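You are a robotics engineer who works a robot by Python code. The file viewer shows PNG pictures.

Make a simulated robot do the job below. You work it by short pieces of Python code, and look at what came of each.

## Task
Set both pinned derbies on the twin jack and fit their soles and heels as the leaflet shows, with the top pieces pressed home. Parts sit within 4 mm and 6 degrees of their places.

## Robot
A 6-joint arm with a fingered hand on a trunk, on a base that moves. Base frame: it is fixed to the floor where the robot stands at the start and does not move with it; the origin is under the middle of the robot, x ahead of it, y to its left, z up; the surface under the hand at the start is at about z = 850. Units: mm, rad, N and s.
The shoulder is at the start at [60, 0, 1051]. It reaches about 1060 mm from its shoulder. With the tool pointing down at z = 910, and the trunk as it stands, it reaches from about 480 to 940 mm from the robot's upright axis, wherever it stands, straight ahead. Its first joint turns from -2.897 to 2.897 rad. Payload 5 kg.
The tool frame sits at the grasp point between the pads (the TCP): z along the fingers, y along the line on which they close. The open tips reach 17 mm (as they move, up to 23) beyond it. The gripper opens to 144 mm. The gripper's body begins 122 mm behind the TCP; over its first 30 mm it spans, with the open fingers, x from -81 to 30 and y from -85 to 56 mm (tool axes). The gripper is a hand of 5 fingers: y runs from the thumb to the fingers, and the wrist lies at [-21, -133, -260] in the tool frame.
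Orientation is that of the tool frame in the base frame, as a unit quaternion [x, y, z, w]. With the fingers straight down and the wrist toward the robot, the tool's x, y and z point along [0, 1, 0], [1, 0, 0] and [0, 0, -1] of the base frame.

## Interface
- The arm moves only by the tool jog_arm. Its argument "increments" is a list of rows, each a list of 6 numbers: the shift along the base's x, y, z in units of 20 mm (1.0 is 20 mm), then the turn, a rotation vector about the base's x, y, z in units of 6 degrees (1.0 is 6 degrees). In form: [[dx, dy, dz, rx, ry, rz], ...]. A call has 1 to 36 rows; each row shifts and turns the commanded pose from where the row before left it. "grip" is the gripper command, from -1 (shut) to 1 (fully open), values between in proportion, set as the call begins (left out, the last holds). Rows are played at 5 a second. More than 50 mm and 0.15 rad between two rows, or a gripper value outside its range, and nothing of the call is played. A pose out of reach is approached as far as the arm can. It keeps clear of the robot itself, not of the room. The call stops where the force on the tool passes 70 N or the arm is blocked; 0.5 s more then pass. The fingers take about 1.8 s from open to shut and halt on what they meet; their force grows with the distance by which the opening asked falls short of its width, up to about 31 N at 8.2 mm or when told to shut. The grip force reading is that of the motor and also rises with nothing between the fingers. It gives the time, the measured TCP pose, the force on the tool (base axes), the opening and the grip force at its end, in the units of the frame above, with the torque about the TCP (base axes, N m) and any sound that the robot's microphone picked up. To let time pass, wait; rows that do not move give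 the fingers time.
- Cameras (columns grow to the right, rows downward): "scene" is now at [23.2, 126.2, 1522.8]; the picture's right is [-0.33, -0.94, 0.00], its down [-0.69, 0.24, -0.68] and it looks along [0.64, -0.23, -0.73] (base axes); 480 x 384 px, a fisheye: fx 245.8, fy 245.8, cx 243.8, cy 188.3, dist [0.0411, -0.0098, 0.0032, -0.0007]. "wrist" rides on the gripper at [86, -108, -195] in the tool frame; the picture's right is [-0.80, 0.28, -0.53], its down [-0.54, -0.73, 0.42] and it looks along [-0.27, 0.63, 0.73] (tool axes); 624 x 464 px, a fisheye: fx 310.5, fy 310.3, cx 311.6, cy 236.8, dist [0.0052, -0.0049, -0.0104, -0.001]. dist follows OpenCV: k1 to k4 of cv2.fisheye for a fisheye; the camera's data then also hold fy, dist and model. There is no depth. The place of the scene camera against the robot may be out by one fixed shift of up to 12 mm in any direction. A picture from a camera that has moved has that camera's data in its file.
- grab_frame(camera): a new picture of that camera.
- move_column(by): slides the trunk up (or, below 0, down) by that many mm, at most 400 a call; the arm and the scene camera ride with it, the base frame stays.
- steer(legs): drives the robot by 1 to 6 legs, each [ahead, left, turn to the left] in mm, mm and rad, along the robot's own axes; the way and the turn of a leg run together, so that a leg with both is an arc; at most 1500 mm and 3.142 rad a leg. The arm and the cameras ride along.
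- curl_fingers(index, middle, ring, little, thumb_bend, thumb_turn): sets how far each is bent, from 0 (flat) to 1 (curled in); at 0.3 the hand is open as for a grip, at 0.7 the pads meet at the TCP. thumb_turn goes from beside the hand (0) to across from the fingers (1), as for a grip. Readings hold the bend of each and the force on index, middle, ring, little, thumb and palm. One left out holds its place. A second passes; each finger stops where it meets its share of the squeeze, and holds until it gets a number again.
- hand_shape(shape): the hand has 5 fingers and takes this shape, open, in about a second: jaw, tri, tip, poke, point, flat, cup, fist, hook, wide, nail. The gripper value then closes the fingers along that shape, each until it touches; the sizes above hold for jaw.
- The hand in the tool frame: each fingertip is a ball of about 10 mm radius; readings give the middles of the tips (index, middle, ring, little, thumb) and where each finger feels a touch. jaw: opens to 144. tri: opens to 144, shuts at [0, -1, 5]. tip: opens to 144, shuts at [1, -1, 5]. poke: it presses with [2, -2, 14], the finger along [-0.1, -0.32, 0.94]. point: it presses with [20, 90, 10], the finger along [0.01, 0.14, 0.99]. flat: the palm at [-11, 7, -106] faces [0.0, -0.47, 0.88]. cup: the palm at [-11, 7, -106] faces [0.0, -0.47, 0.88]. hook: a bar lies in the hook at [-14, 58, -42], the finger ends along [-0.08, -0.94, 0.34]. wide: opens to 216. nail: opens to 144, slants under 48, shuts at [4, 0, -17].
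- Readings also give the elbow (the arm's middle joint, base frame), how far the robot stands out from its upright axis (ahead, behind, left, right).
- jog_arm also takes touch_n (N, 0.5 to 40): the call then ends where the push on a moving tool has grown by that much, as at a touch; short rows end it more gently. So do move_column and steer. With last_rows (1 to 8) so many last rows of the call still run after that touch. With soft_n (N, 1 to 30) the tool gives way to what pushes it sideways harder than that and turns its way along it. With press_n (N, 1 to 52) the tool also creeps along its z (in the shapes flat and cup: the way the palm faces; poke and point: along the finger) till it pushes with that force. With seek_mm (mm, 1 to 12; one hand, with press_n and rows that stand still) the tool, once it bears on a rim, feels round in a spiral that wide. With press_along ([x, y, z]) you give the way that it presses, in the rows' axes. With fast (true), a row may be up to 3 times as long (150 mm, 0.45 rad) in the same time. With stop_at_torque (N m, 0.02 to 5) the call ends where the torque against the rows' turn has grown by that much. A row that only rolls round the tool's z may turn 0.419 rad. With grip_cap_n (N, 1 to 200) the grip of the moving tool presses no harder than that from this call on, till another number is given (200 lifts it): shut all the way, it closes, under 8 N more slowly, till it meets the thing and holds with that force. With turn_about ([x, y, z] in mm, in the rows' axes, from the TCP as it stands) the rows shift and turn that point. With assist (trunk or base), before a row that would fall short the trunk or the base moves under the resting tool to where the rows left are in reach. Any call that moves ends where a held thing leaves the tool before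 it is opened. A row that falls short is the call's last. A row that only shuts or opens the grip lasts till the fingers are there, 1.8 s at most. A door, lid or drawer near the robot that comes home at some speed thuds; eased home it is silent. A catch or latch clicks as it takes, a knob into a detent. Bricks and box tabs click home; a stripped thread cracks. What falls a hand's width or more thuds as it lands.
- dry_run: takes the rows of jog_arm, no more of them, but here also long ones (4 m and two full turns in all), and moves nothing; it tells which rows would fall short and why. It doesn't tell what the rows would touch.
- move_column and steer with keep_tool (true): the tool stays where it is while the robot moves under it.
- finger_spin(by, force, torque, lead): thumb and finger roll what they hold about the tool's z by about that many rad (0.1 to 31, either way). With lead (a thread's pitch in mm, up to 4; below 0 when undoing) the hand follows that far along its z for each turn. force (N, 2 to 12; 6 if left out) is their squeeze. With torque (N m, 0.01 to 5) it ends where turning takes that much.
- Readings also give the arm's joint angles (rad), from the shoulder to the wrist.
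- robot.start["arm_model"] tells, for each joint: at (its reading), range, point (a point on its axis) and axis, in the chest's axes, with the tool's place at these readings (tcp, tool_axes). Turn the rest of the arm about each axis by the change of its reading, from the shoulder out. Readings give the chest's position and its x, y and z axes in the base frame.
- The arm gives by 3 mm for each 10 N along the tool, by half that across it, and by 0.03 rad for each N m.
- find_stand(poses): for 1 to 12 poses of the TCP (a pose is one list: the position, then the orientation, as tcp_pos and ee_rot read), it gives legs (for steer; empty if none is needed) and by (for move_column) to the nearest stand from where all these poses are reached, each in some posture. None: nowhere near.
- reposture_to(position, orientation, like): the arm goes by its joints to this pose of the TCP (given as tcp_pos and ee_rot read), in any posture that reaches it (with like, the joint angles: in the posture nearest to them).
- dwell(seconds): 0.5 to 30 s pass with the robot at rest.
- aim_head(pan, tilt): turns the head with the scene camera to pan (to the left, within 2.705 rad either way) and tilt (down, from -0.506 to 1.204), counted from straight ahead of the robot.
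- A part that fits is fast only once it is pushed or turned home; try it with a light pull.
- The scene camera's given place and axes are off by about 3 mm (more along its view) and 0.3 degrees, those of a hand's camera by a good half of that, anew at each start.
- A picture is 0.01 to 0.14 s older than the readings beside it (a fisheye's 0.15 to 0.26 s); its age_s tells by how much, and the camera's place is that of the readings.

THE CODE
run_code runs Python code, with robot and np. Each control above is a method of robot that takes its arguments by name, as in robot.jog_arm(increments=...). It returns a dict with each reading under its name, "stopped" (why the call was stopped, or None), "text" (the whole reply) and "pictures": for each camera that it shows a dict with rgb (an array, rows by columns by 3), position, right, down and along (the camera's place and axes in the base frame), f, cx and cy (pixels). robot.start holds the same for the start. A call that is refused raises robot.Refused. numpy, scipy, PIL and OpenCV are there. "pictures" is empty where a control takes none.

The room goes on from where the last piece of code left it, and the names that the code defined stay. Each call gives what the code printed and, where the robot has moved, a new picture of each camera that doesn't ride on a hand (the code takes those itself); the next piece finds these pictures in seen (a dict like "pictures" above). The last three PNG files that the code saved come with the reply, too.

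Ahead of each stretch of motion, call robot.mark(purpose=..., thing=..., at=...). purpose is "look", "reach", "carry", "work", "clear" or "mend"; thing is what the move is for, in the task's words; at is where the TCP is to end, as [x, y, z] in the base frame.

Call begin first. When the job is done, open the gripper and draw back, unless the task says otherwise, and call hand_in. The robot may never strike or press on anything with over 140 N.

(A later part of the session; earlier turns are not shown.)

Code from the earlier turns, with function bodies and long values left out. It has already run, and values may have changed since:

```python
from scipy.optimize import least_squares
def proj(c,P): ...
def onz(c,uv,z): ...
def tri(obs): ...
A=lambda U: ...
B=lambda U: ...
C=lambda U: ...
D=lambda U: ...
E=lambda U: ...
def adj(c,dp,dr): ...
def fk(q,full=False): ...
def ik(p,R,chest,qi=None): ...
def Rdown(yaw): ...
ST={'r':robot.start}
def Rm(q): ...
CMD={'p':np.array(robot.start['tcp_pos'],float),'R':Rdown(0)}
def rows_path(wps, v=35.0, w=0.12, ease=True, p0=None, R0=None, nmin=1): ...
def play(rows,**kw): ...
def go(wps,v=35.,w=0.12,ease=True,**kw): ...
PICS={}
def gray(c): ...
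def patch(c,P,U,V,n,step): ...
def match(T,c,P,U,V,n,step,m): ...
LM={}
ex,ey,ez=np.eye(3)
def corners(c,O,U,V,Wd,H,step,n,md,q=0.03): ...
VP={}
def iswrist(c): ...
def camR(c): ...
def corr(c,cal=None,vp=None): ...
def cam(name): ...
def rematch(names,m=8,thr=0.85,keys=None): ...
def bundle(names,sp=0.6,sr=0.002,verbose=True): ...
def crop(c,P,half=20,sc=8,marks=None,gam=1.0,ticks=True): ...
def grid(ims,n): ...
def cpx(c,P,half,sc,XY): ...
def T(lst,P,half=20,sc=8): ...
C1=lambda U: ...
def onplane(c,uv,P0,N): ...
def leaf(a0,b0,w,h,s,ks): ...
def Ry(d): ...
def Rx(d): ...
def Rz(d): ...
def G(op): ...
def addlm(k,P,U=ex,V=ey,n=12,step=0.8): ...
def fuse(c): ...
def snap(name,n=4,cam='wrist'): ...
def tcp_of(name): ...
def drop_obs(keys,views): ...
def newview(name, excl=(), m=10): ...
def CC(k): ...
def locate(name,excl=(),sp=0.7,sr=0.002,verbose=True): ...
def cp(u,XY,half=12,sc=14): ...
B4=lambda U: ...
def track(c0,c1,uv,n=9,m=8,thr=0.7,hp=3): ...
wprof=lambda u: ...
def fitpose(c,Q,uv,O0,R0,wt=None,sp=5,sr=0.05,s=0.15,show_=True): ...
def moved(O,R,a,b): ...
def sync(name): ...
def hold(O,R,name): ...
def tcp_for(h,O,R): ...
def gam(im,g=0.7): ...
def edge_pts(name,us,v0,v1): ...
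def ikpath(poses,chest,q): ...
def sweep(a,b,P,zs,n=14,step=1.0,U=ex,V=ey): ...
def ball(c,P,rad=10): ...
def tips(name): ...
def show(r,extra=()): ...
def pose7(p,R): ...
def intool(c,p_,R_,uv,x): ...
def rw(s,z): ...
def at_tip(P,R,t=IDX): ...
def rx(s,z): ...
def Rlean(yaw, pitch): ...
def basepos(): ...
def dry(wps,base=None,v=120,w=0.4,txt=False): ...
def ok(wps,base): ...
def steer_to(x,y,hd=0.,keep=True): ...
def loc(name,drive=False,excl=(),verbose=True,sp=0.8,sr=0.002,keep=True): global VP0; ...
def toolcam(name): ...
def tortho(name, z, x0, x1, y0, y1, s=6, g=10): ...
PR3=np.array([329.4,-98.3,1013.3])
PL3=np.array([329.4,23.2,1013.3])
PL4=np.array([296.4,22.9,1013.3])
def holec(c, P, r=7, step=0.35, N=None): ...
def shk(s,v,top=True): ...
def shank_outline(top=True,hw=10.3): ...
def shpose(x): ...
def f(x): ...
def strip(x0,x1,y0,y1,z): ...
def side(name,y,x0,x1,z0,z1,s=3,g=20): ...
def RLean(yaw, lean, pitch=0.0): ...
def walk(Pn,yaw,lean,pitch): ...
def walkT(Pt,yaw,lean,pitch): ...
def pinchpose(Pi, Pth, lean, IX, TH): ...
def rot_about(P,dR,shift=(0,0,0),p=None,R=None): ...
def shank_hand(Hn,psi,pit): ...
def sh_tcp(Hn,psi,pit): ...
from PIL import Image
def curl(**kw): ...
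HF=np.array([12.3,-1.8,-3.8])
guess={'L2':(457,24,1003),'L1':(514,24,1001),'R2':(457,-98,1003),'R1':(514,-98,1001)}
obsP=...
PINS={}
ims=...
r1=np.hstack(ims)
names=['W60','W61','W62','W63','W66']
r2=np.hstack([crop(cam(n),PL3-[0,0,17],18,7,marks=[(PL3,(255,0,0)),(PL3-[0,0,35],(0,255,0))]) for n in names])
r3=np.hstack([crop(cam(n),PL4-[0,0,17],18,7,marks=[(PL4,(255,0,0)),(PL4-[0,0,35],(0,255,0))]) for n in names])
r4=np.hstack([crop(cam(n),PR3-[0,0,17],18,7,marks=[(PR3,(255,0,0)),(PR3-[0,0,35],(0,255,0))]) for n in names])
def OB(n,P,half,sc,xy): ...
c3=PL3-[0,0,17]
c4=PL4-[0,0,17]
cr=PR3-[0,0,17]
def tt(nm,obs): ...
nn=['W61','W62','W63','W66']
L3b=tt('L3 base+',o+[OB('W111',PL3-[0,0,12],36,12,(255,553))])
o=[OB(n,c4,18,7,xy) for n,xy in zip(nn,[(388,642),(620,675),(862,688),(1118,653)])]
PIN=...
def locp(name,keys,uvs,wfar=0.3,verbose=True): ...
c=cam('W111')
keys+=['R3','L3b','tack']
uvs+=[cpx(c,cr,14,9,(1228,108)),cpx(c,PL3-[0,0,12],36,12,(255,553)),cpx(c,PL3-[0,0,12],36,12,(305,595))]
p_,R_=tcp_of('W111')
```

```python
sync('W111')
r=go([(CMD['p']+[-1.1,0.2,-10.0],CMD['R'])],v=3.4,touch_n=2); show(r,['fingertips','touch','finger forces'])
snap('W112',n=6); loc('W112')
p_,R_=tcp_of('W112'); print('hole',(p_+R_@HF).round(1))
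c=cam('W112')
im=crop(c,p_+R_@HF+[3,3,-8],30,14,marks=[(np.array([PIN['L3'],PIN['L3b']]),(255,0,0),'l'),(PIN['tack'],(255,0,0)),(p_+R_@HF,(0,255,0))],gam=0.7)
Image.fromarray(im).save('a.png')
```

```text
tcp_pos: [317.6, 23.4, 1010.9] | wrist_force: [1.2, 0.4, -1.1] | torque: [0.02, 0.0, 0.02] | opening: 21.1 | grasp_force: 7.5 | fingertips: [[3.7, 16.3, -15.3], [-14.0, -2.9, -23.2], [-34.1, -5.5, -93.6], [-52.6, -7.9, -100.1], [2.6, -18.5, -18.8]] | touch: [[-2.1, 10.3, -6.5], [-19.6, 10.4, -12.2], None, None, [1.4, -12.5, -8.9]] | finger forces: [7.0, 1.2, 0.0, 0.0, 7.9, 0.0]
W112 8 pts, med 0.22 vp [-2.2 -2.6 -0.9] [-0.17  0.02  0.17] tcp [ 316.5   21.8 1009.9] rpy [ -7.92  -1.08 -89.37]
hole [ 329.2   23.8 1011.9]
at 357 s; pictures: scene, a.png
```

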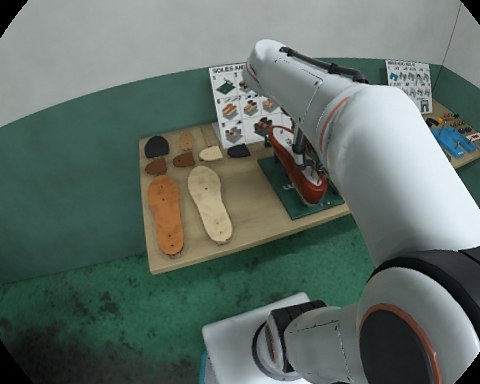

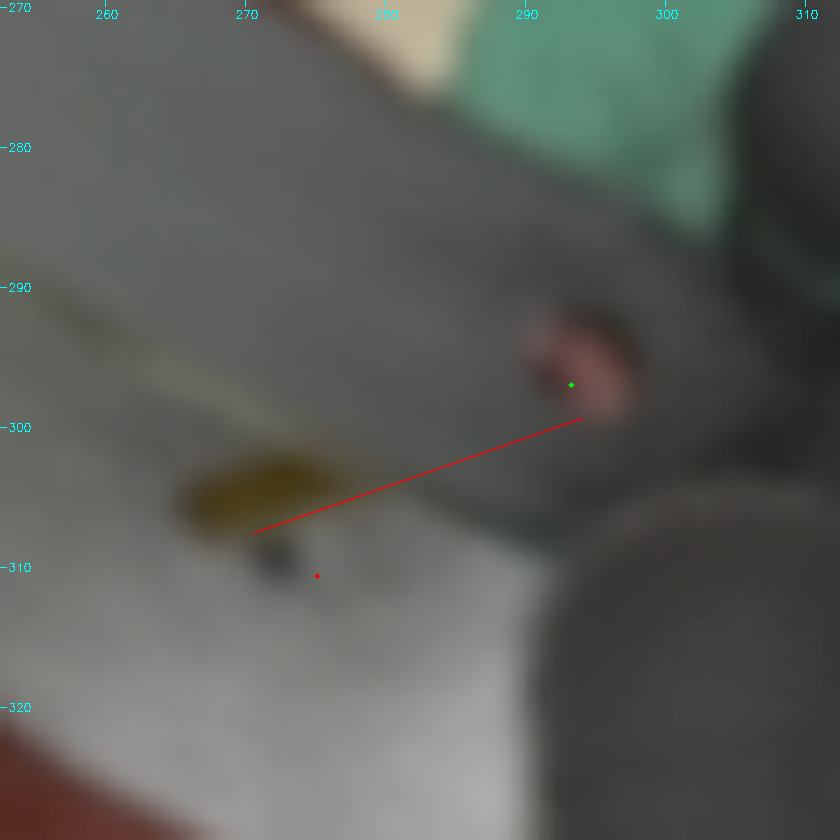

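```python
r=go([(CMD['p']+[0,0,-8.0],CMD['R'])],v=2.7,touch_n=2); show(r,['fingertips','touch','finger forces'])
snap('W113',n=6); loc('W113')
p_,R_=tcp_of('W113'); print('hole',(p_+R_@HF).round(1))
c=cam('W113')
im=crop(c,(255,285),100,5,gam=0.7)
Image.fromarray(im).save('a.png')
Image.fromarray(gam(np.vstack([tortho(k,-10,-40,120,-25,20,7) for k in ['W112','W113']]),0.7)).save('b.png')
```

```text
stopped: stopped in row 4: the force on the tool changed by as much as was asked; the commanded pose now lies on the row's line, as far along as the tool got | tcp_pos: [318.6, 23.0, 1007.3] | wrist_force: [-0.9, 0.3, -0.9] | torque: [0.03, 0.0, -0.01] | opening: 21.1 | grasp_force: 8.3 | fingertips: [[4.0, 15.8, -15.6], [-14.1, -4.9, -22.8], [-34.1, -5.5, -93.6], [-52.6, -7.9, -100.1], [2.6, -20.0, -17.4]] | touch: [[-2.4, 9.8, -8.2], [-19.1, 1.5, -12.3], None, None, [2.0, -11.5, -8.4]] | finger forces: [7.1, 1.2, 0.0, 0.0, 8.4, 0.1]
W113 9 pts, med 0.21 vp [-2.2 -1.6 -1.6] [-0.09 -0.05  0.11] tcp [ 317.    21.4 1005.7] rpy [ -7.92  -1.02 -89.38]
hole [ 329.7   23.3 1007.8]
at 358 s; pictures: scene, a.png, b.png
```

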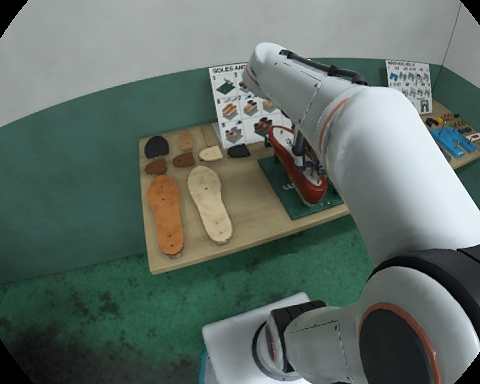

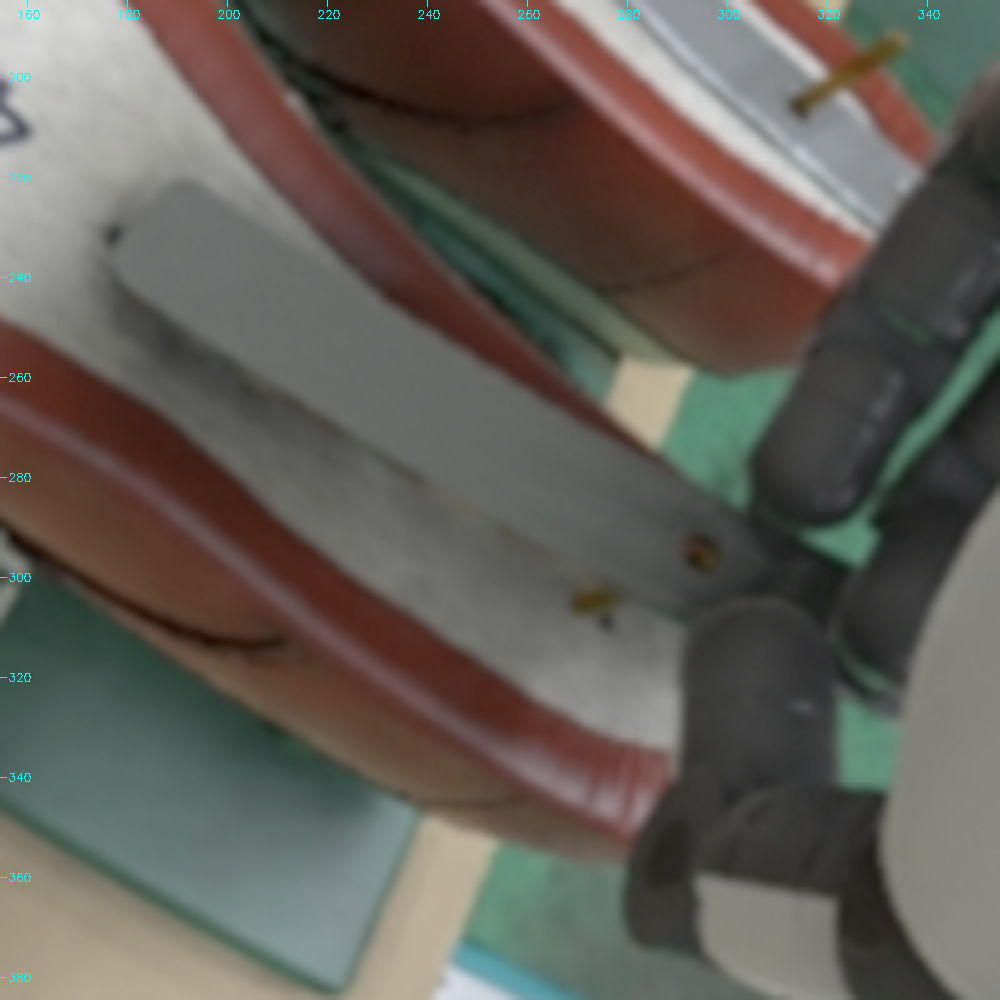

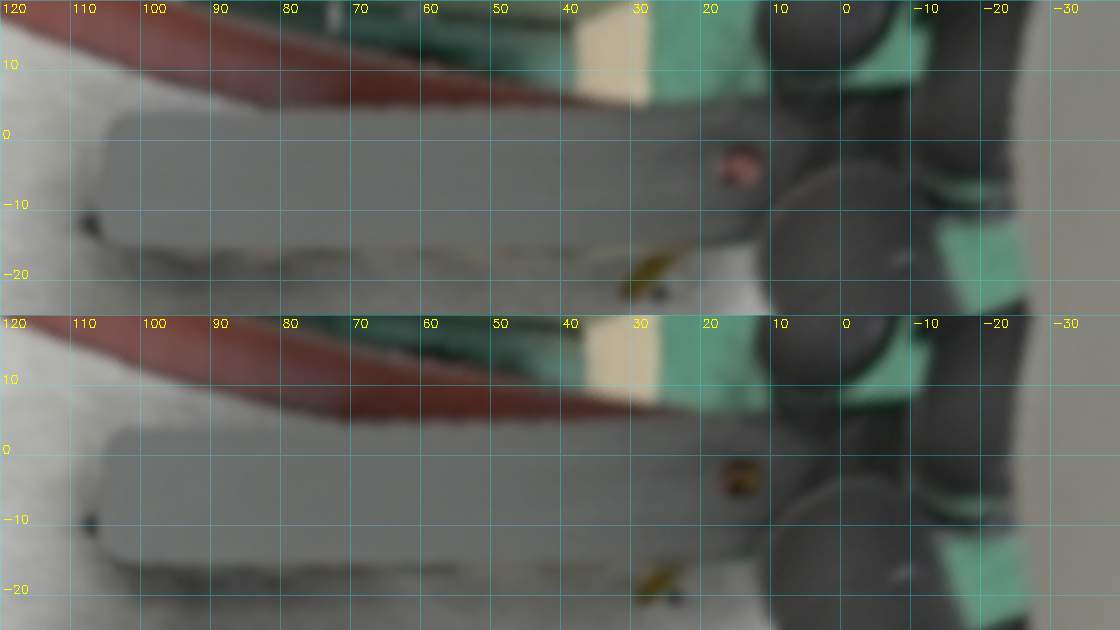

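```python
r=go([(CMD['p']+[-0.5,0.3,-3.5],CMD['R'])],v=1.8,touch_n=3.5); show(r,['fingertips','touch','finger forces'])
if not (r['stopped'] and 'left' in r['stopped']):
    r=curl(middle=0.95); show(r,['bend','fingertips','touch','finger forces','mean force'])
snap('W114',n=6); loc('W114')
p_,R_=tcp_of('W114'); print('hole',(p_+R_@HF).round(1))
c=cam('W114')
im=crop(c,(255,285),100,5,gam=0.7)
Image.fromarray(im).save('a.png')
Image.fromarray(gam(np.vstack([tortho(k,-10,-40,120,-25,20,7) for k in ['W113','W114']]),0.7)).save('b.png')
```

```text
tcp_pos: [318.5, 24.3, 1002.2] | wrist_force: [-0.3, 0.2, -1.1] | torque: [-0.01, 0.01, 0.03] | opening: 20.7 | grasp_force: 9.6 | fingertips: [[4.1, 17.4, -15.1], [-14.4, -4.2, -20.2], [-34.1, -5.5, -93.6], [-52.6, -7.9, -100.1], [2.7, -19.1, -17.0]] | touch: [[-2.2, 10.1, -7.2], [-17.0, -2.1, -10.3], None, None, [2.0, -11.9, -9.5]] | finger forces: [7.4, 1.4, 0.0, 0.0, 9.6, 0.1]
tcp_pos: [319.2, 23.7, 1004.3] | wrist_force: [-0.7, -1.5, -0.3] | torque: [-0.03, 0.0, 0.0] | opening: 20.6 | grasp_force: 8.2 | bend: [0.73, 0.79, 1.0, 1.0, 0.51, 1.0] | fingertips: [[4.0, 16.1, -16.4], [-14.4, -5.5, -23.0], [-34.1, -5.5, -93.6], [-52.6, -7.9, -100.1], [1.6, -20.3, -16.3]] | touch: [[-2.2, 10.2, -9.3], None, None, None, [1.0, -13.1, -5.8]] | finger forces: [6.2, 0.0, 0.0, 0.0, 9.6, 0.1] | mean force: [-0.14, -0.54, -0.66]
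W114 9 pts, med 0.21 vp [-3.2 -2.2 -1.2] [-0.19  0.02  0.14] tcp [ 316.2   21.8 1002.4] rpy [ -7.94  -1.02 -89.39]
hole [ 328.8   23.8 1004.5]
at 360 s; pictures: scene, a.png, b.png
```

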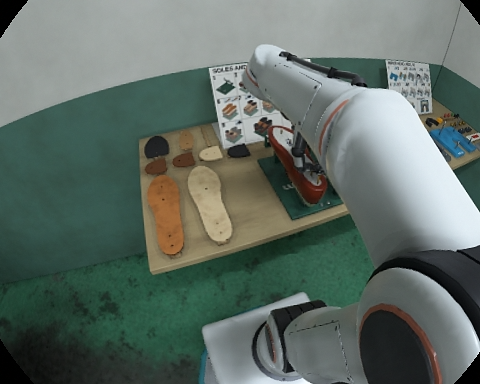

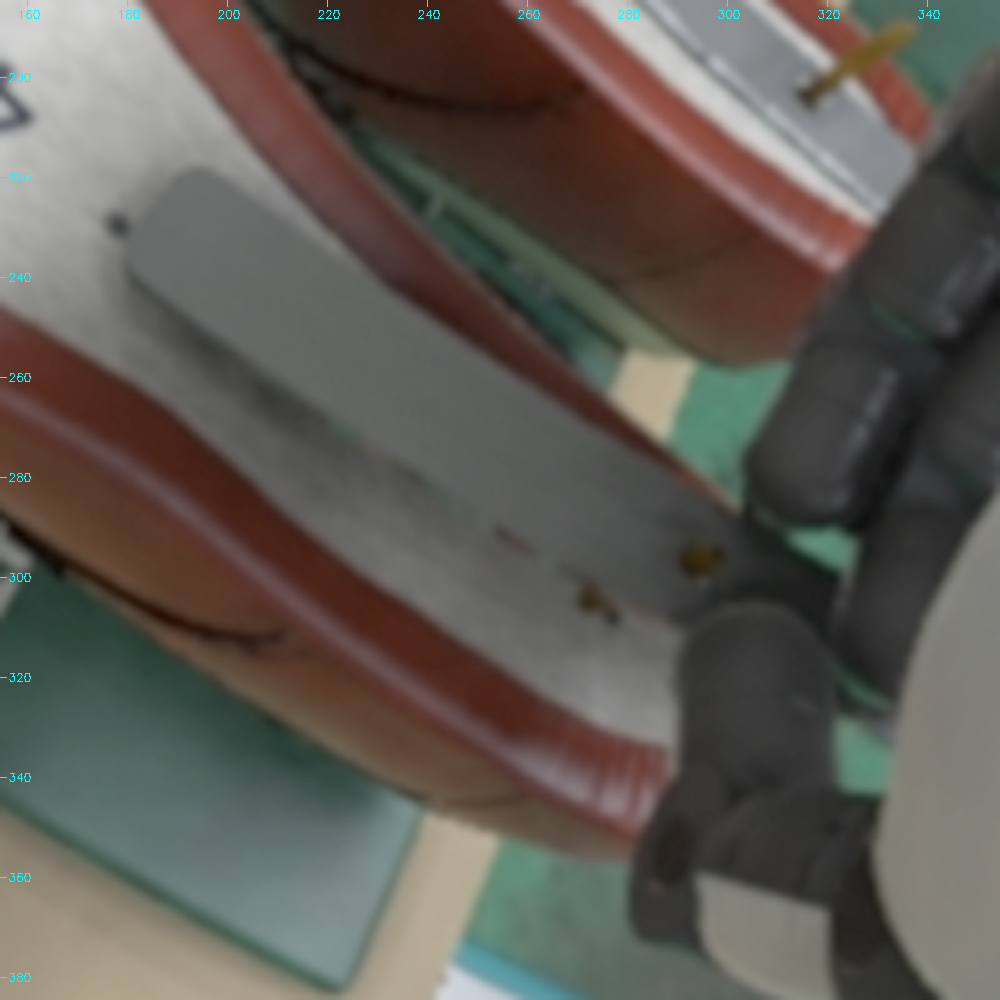

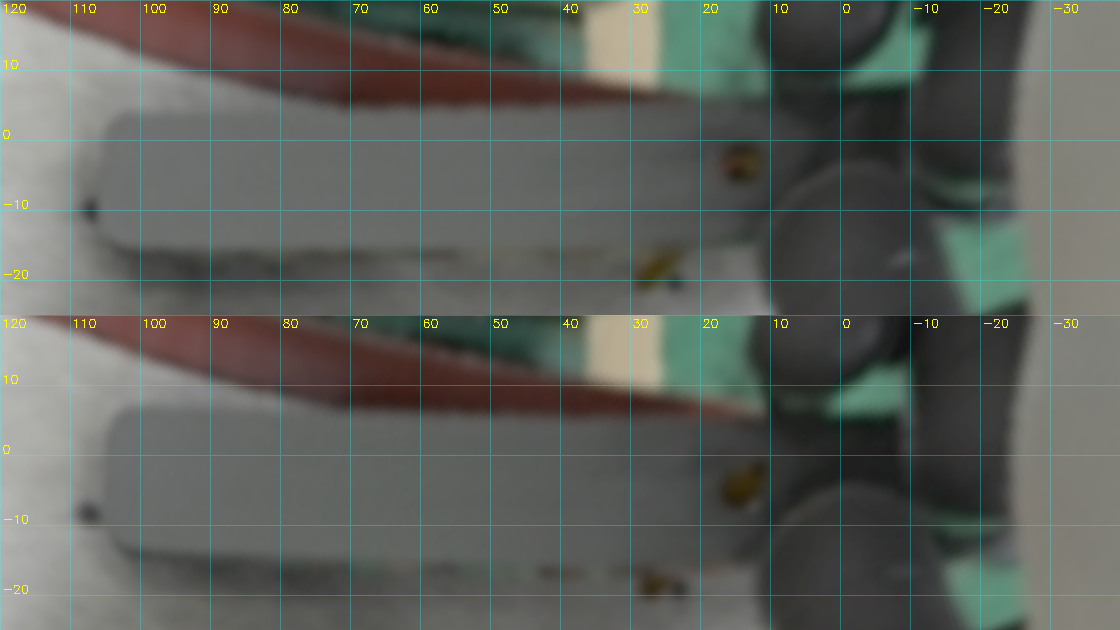

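```python
r=play(np.zeros((2,6)),grip=-1); show(r,['shape','bend','fingertips','touch','finger forces','mean force','clock'])
snap('W115',n=6); loc('W115')
c=cam('W115')
im=crop(c,(255,285),100,5,gam=0.7)
Image.fromarray(im).save('a.png')
Image.fromarray(gam(np.vstack([tortho(k,-10,-40,120,-25,20,7) for k in ['W114','W115']]),0.7)).save('b.png')
```

```text
tcp_pos: [319.2, 24.0, 1004.3] | wrist_force: [0.5, 0.1, -0.2] | torque: [0.0, 0.02, -0.01] | opening: 11.7 | grasp_force: 8.2 | shape: nail | bend: [0.73, 0.95, 1.0, 1.0, 0.52, 1.0] | fingertips: [[4.6, 16.6, -15.1], [-11.9, -5.9, -70.0], [-35.5, -9.1, -88.7], [-51.2, -10.0, -96.1], [3.6, -18.6, -17.4]] | touch: [[1.8, 10.1, -6.5], None, None, None, [2.3, -11.9, -6.8]] | finger forces: [8.7, 0.1, 0.1, 0.1, 11.7, 0.0] | mean force: [-0.12, -0.33, -0.08] | clock: 360.8
W115 9 pts, med 0.23 vp [-3.1 -2.2 -1.3] [-0.17  0.01  0.13] tcp [ 316.2   22.2 1002.4] rpy [ -7.92  -1.01 -89.38]
at 361 s; pictures: scene, a.png, b.png
```

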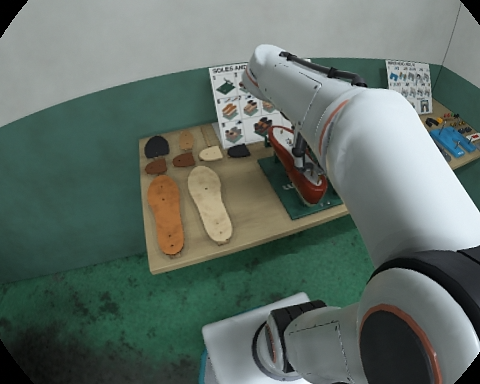

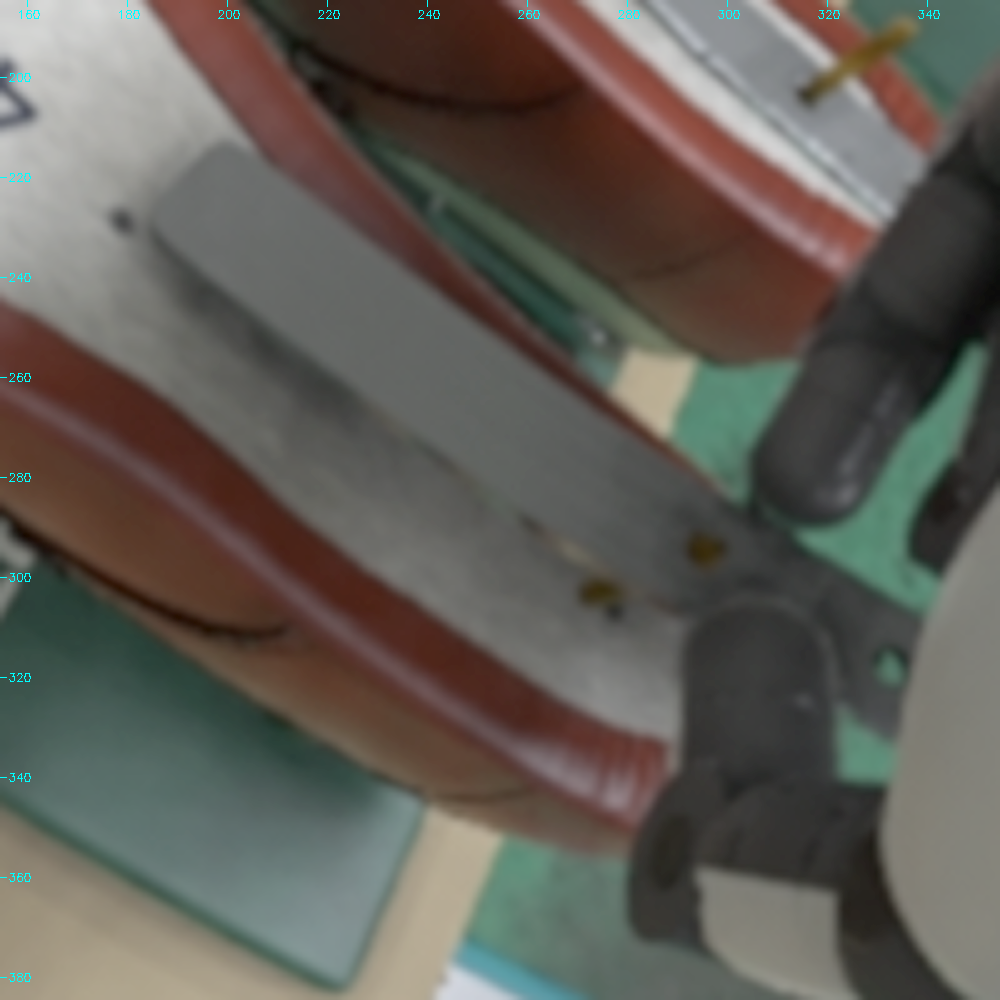

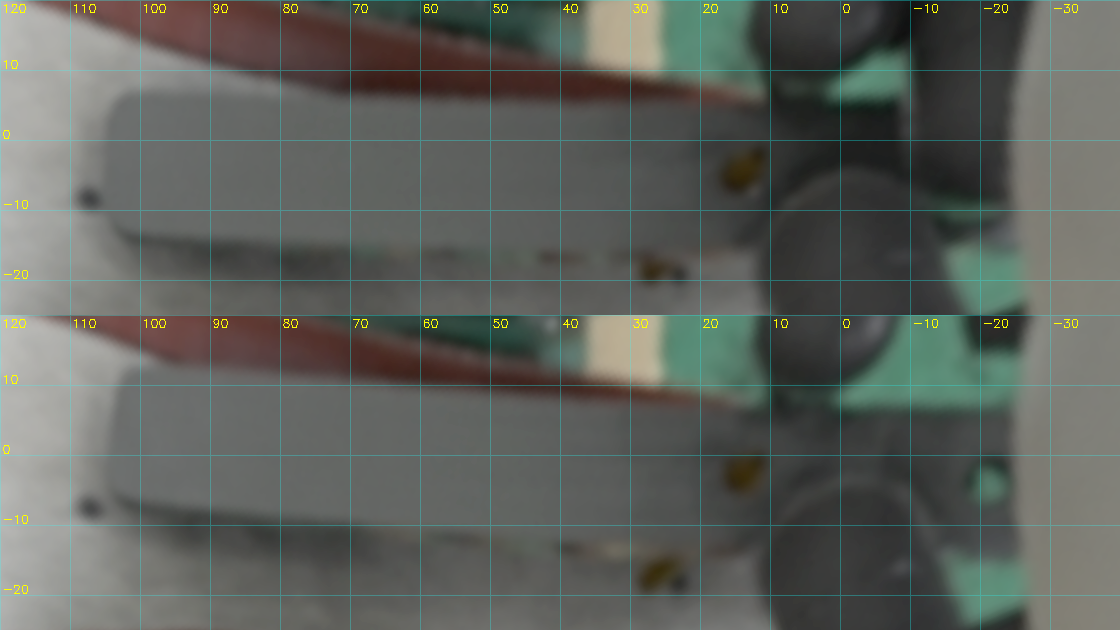

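```python
c=cam('W115')
ims=[crop(c,PIN[k]-[0,0,5],14,9,marks=[(PIN[k],(255,0,0)),(PIN[k+'b'],(0,255,0))]) for k in ['L2','L1','R2','R1']]
ims.append(crop(c,PIN['R3']-[0,0,15],14,9,marks=[(PIN['R3'],(255,0,0)),(PIN['R3']-[0,0,29],(0,255,0))]))
r1=np.hstack(ims)
r2=crop(c,(305,305),42,15,marks=[(np.array([PIN['L3'],PIN['L3b']]),(255,0,0),'l'),(np.array([PIN['L4'],PIN['L4']-[0,0,32]]),(255,0,0),'l'),(PIN['tack'],(255,0,0))],gam=0.6)[250:1000]
Image.fromarray(np.vstack([r1,r2])).save('a.png')
```

```text
at 361 s; pictures: a.png
```

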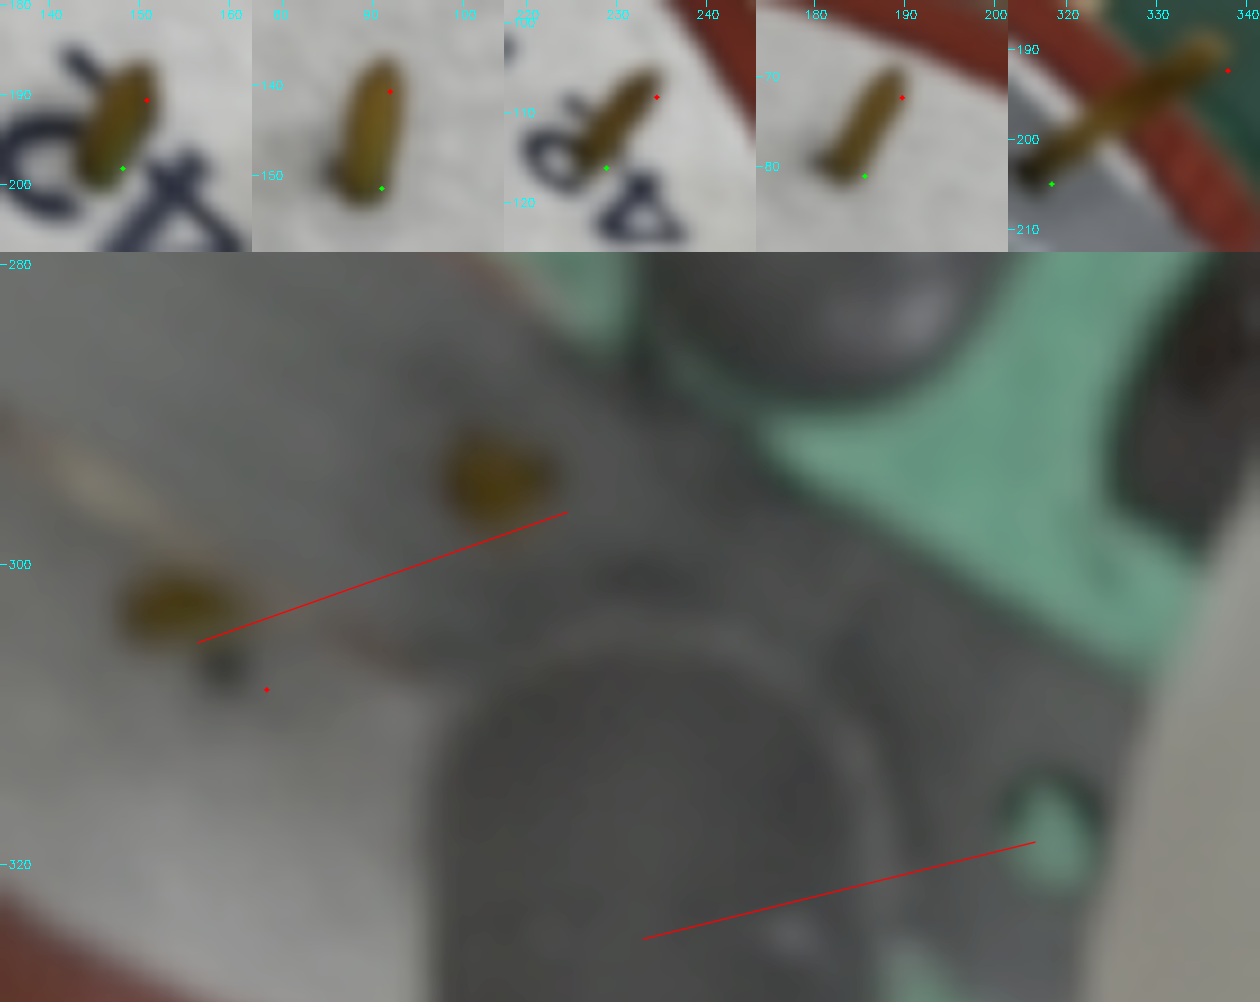

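```python
c=cam('W115'); keys=[];uvs=[]
for k,t_,b_ in [('L2',(138,82),(100,168)),('L1',(385,78),(362,185)),('R2',(646,82),(590,158)),('R1',(893,80),(841,170))]:
    keys+=[k,k+'b']; uvs+=[cpx(c,PIN[k]-[0,0,5],14,9,t_),cpx(c,PIN[k]-[0,0,5],14,9,b_)]
def px2(X,Y): return cpx(c,(305,305),42,15,(X,Y-252+250))
keys+=['R3','L3b','tack']; uvs+=[cpx(c,PIN['R3']-[0,0,15],14,9,(1208,50)),px2(155,612),px2(223,668)]
locp('W115',keys,uvs,wfar=0.1)
c=cam('W115'); p_,R_=tcp_of('W115')
uF=px2(490,478); uR=px2(1052,828)
for z in (1005,1007,1009,1011):
    F_=onz(c,uF,z); 
    best=min(((abs(np.linalg.norm(onz(c,uR,zz)-F_)-33),zz) for zz in np.arange(1000,1030,0.1)))[1]
    print(z,F_.round(1),onz(c,uR,best).round(1),'tool',(R_.T@(F_-p_)).round(1),(R_.T@(onz(c,uR,best)-p_)).round(1))
cc=cpx(c,(255,285),100,5,(187,180)); print('toe',[onz(c,cc,z).round(1) for z in (991,993,995)])
print('tack2',onz(c,cpx(c,(255,285),100,5,(121,219)),990).round(1))
```

```text
W115 shift [-2.1  0.7  1.2] [ 0.1   0.04 -0.02] res [[-1.2, 0.3], [0.4, -1.7], [-1.0, 0.2], [0.7, -1.0], [-0.7, 0.5], [-0.0, -0.1], [-0.6, 1.0], [1.1, -0.3], [0.1, 0.9], [0.3, 0.2], [0.4, -0.4]] tcp [ 314.1   22.9 1003.6]
1005 [ 325.8   21.6 1005. ] [ 296.6   28.2 1018.9] tool [11.3  1.5 -3. ] [-19.4  -5.2 -12.8]
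1007 [ 326.9   22.8 1007. ] [ 296.6   28.2 1018.9] tool [12.2  0.3 -5.1] [-19.4  -5.2 -12.8]
1009 [ 328.    24.1 1009. ] [ 297.1   28.5 1019.5] tool [13.  -1.  -7.3] [-19.1  -5.6 -13.5]
1011 [ 329.2   25.3 1011. ] [ 297.7   29.1 1020.3] tool [13.9 -2.2 -9.5] [-18.5  -6.1 -14.4]
toe [array([417.4,  15.5, 991. ]), array([417.4,  16.7, 993. ]), array([417.5,  17.9, 995. ])]
tack2 [421.7  26.6 990. ]
at 361 s; pictures: none, as the robot has not moved
```

```python
sync('W115')
Pv=np.array([327.5,24.7,1008.])
r=go([rot_about(Pv,Rz(5.5),(0,0.3,-0.7))],v=3,w=0.03); show(r,['fingertips','touch','finger forces'])
snap('W116',n=6); loc('W116')
c=cam('W116')
Image.fromarray(crop(c,(255,285),100,5,gam=0.7)).save('a.png')
Image.fromarray(crop(c,(305,305),42,12,marks=[(np.array([PIN['L3'],PIN['L3b']]),(255,0,0),'l'),(np.array([PIN['L4'],PIN['L4']-[0,0,32]]),(255,0,0),'l'),(PIN['tack'],(255,0,0))],gam=0.6)).save('b.png')
```

```text
tcp_pos: [318.2, 22.6, 1003.1] | wrist_force: [0.0, -0.1, -1.0] | torque: [0.0, -0.02, 0.0] | opening: 11.7 | grasp_force: 7.6 | fingertips: [[4.6, 16.6, -15.1], [-12.5, -2.5, -83.1], [-35.9, -6.3, -92.4], [-51.8, -7.7, -100.4], [1.8, -19.7, -16.3]] | touch: [[0.1, 9.5, -6.1], None, None, None, [2.2, -12.0, -7.2]] | finger forces: [8.8, 0.0, 0.0, 0.0, 12.4, 0.0]
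W116 9 pts, med 0.18 vp [-2.  -1.9 -1.9] [-0.27  0.02  0.11] tcp [ 316.4   20.8 1000.8] rpy [ -8.16  -0.99 -84.23]
at 362 s; pictures: scene, a.png, b.png
```

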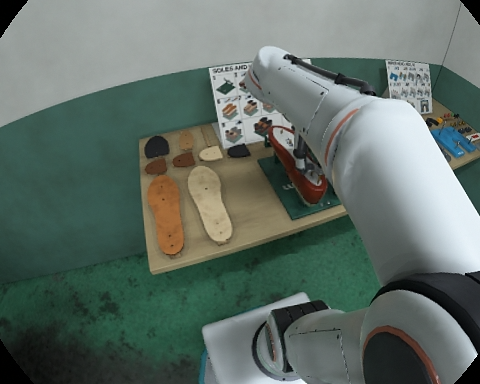

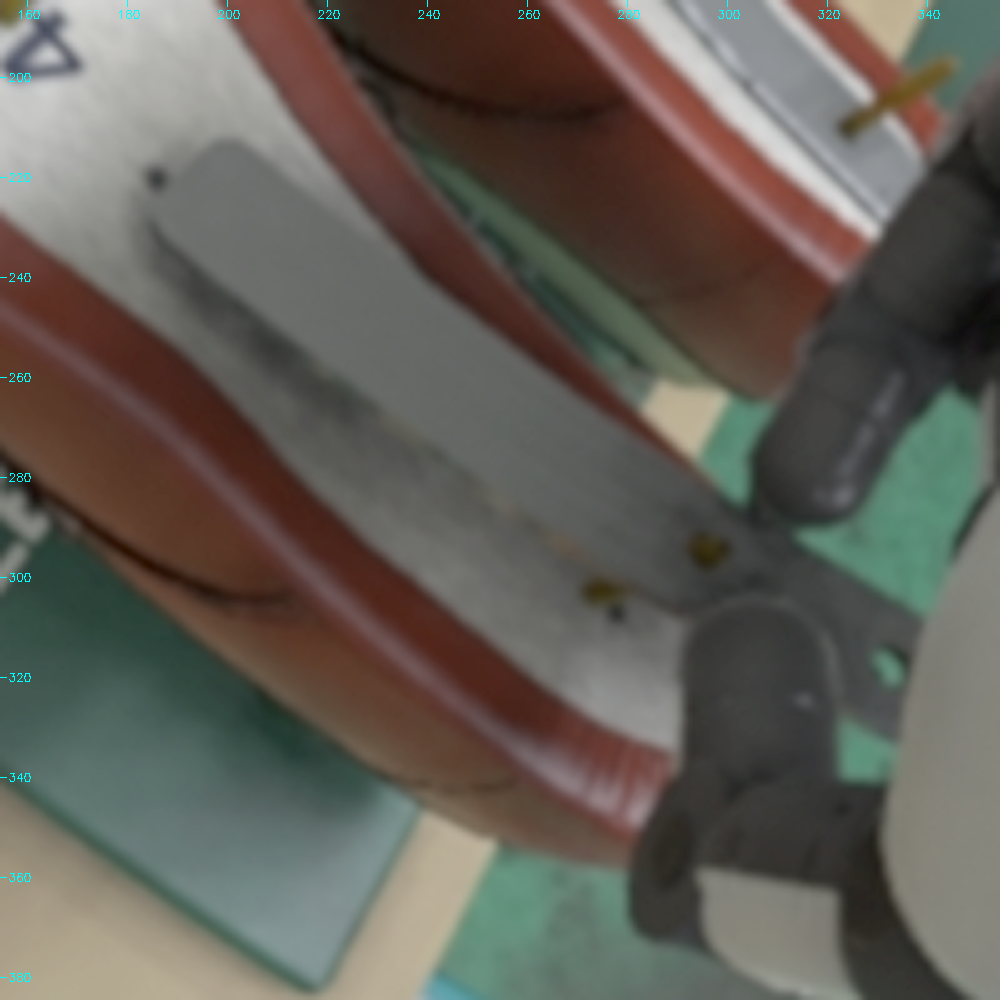

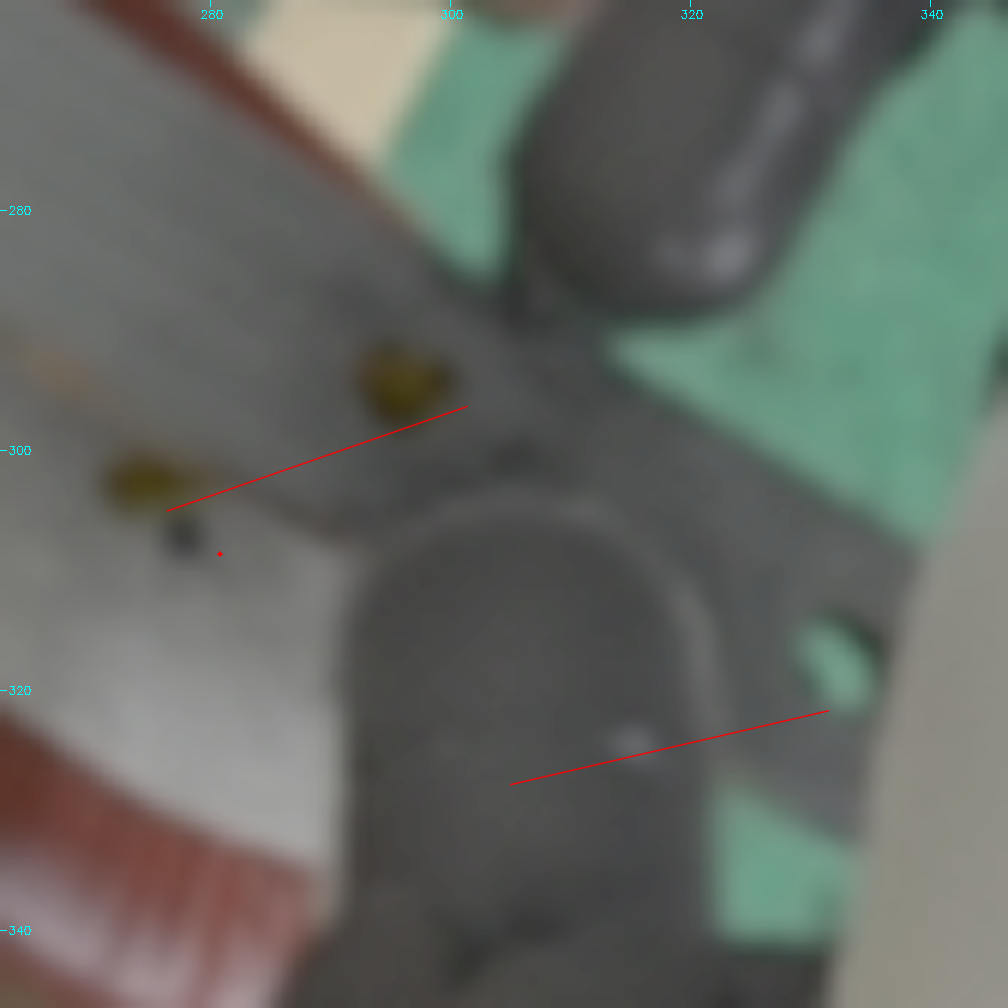

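```python
Pp=CMD['p']+CMD['R']@np.array([2,-1,-7.])
pe,Re=rot_about(Pp,Ry(-8),(-0.5,0.5,-25))
print(Re@ex)
r=go([(pe,Re)],v=3.2,touch_n=4); show(r,['fingertips','touch','finger forces'])
snap('W117',n=6); loc('W117')
c=cam('W117')
Image.fromarray(crop(c,(255,285),100,5,gam=0.7)).save('a.png')
```

```text
[ 9.94684913e-01  1.02965601e-01 -9.86747521e-05]
stopped: stopped in row 4: the force on the tool changed by as much as was asked; the commanded pose now lies on the row's line, as far along as the tool got | tcp_pos: [319.0, 23.6, 998.8] | wrist_force: [-1.7, -1.1, -0.9] | torque: [0.01, -0.03, 0.0] | opening: 12.8 | grasp_force: 8.2 | fingertips: [[6.0, 17.1, -16.7], [-12.5, -2.5, -83.1], [-35.9, -6.3, -92.4], [-51.8, -7.7, -100.4], [1.8, -19.7, -16.3]] | touch: [[-1.1, 9.8, -6.9], None, None, None, [0.4, -11.9, -7.5]] | finger forces: [9.6, 0.0, 0.0, 0.1, 13.5, 0.1]
W117 10 pts, med 0.29 vp [-1.7 -2.4 -2. ] [-0.25  0.05  0.16] tcp [317.2  21.5 996.4] rpy [ -6.03  -0.94 -84.24]
at 364 s; pictures: scene, a.png
```

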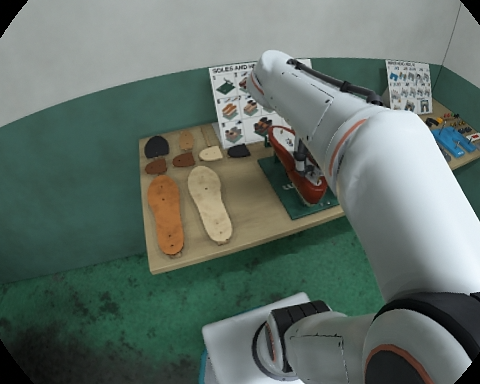

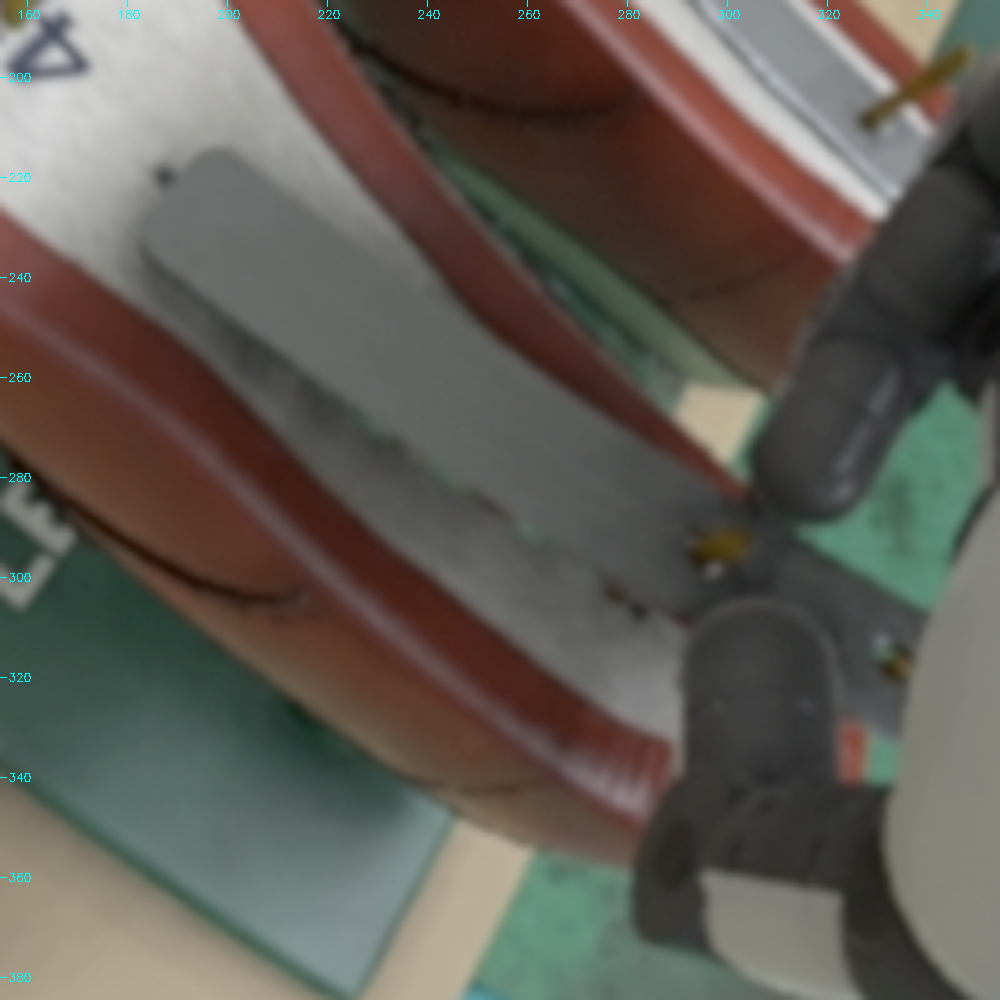

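```python
Pp=CMD['p']+CMD['R']@np.array([2,-1,-7.])
pe,Re=rot_about(Pp,Rz(-1.2)@Ry(-6),(-1.8,-0.4,-21))
r=go([(pe,Re)],v=3.6,touch_n=6); show(r,['fingertips','touch','finger forces'])
snap('W118',n=6); loc('W118')
c=cam('W118')
Image.fromarray(crop(c,(255,285),100,5,gam=0.7)).save('a.png')
```

```text
stopped: stopped in row 4: the force on the tool changed by as much as was asked; the commanded pose now lies on the row's line, as far along as the tool got | tcp_pos: [318.3, 22.6, 994.9] | wrist_force: [-1.7, -0.1, -0.5] | torque: [0.04, -0.06, 0.0] | opening: 12.9 | grasp_force: 7.9 | fingertips: [[6.0, 17.1, -16.7], [-12.5, -2.5, -83.1], [-35.9, -6.3, -92.4], [-51.8, -7.7, -100.4], [1.8, -19.7, -16.3]] | touch: [[-1.3, 9.9, -8.3], None, None, None, [0.9, -11.6, -7.3]] | finger forces: [9.0, 0.1, 0.0, 0.0, 13.8, 0.1]
W118 10 pts, med 0.23 vp [-1.7 -1.7 -2. ] [-0.22 -0.01  0.09] tcp [316.7  20.6 992.9] rpy [ -3.67  -1.42 -84.58]
at 365 s; pictures: scene, a.png
```

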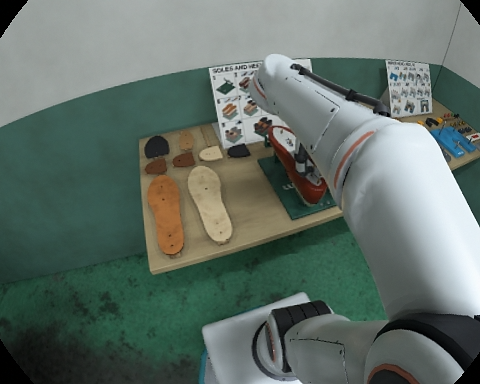

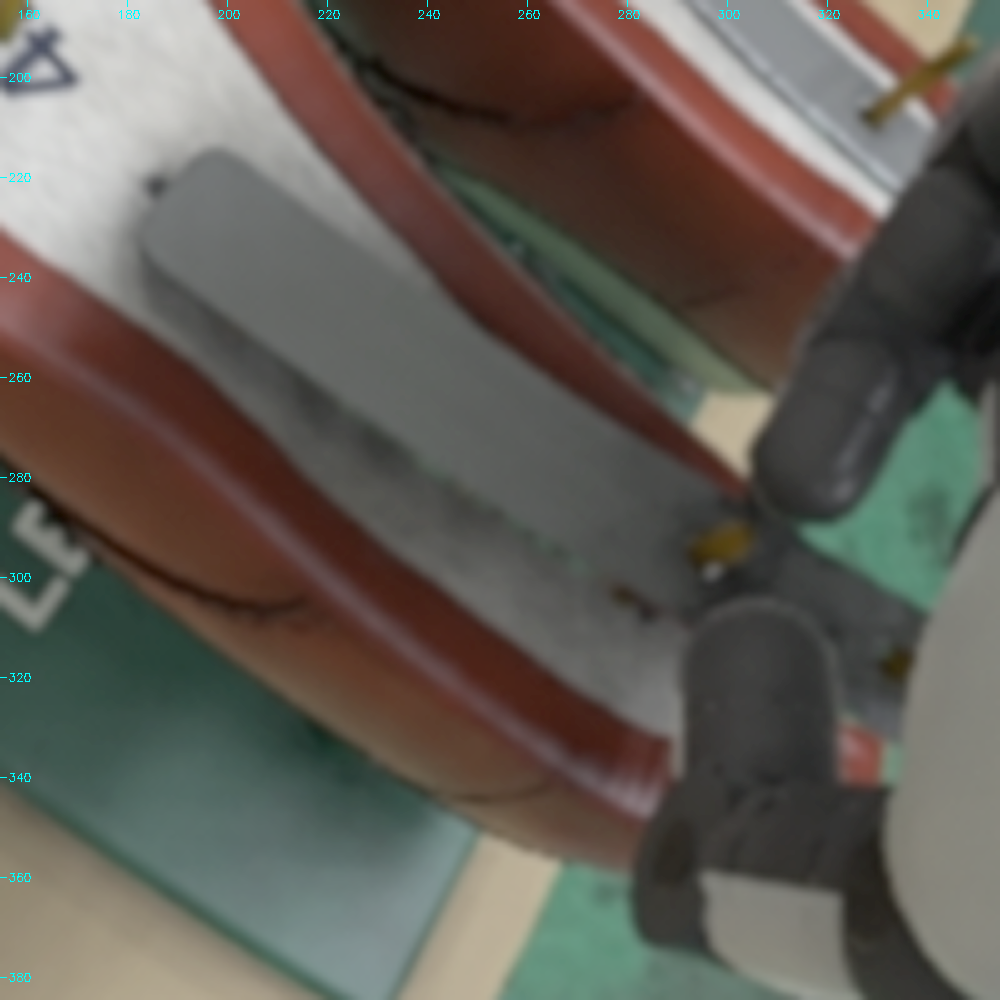

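```python
robot.mark(purpose='clear',thing='left shank',at=[317,22,1000])
r=play([[0,0,0,0,0,0]]*3,grip=G(24),grip_cap_n=200); show(r,['fingertips','touch','finger forces'])
print(r['text'])
snap('W119',n=6); loc('W119')
c=cam('W119')
Image.fromarray(crop(c,(255,285),100,5,gam=0.7)).save('a.png')
```

```text
tcp_pos: [318.4, 22.8, 994.6] | wrist_force: [1.0, 0.2, -0.2] | torque: [0.02, 0.03, -0.01] | opening: 24.2 | grasp_force: 0.0 | fingertips: [[3.6, 23.2, -15.5], [-11.2, -5.4, -67.7], [-35.0, -10.0, -78.5], [-52.3, -12.3, -88.1], [2.8, -23.6, -17.6]] | finger forces: [0.0, 0.0, 0.0, 0.0, 0.1, 0.1]
clock: 366.5
tcp_pos: [318.4, 22.8, 994.6]
ee_rot: [0.998, 0.045, -0.031, 0.011]
wrist_force: [1.0, 0.2, -0.2]
mean force: [0.01, -0.18, -0.11]
torque: [0.02, 0.03, -0.01]
opening: 24.2
grasp_force: 0.0
shape: nail
bend: [0.72, 0.93, 0.95, 0.96, 0.48, 1.0]
finger forces: [0.0, 0.0, 0.0, 0.0, 0.1, 0.1]
fingertips: [[3.6, 23.2, -15.5], [-11.2, -5.4, -67.7], [-35.0, -10.0, -78.5], [-52.3, -12.3, -88.1], [2.8, -23.6, -17.6]]
joint angles: [0.188, -0.38, 0.0, 2.145, -1.134, 1.541, 0.983]
elbow: [-104.5, 237.4, 1295.1]
joints allow a turn about the tool's z of: [2.967, -0.698]
trunk travel left (down, up): [-361.0, 229.0]
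robot x, y, heading: [-71.0, 216.1, -0.006]
stands out: [493.0, 319.0, 319.0, 319.0]
chest position: [-68.2, 220.6, 950.6]
chest axes: [[1.0, -0.0016, -0.0001], [0.0016, 1.0, -0.0002], [0.0001, 0.0002, 1.0]]
head pan, tilt: [-0.342, 0.82]
W119 10 pts, med 0.17 vp [-1.5 -1.7 -1.9] [-0.21 -0.06  0.1 ] tcp [316.9  20.7 992.7] rpy [ -3.62  -1.42 -84.58]
at 367 s; pictures: scene, a.png
```

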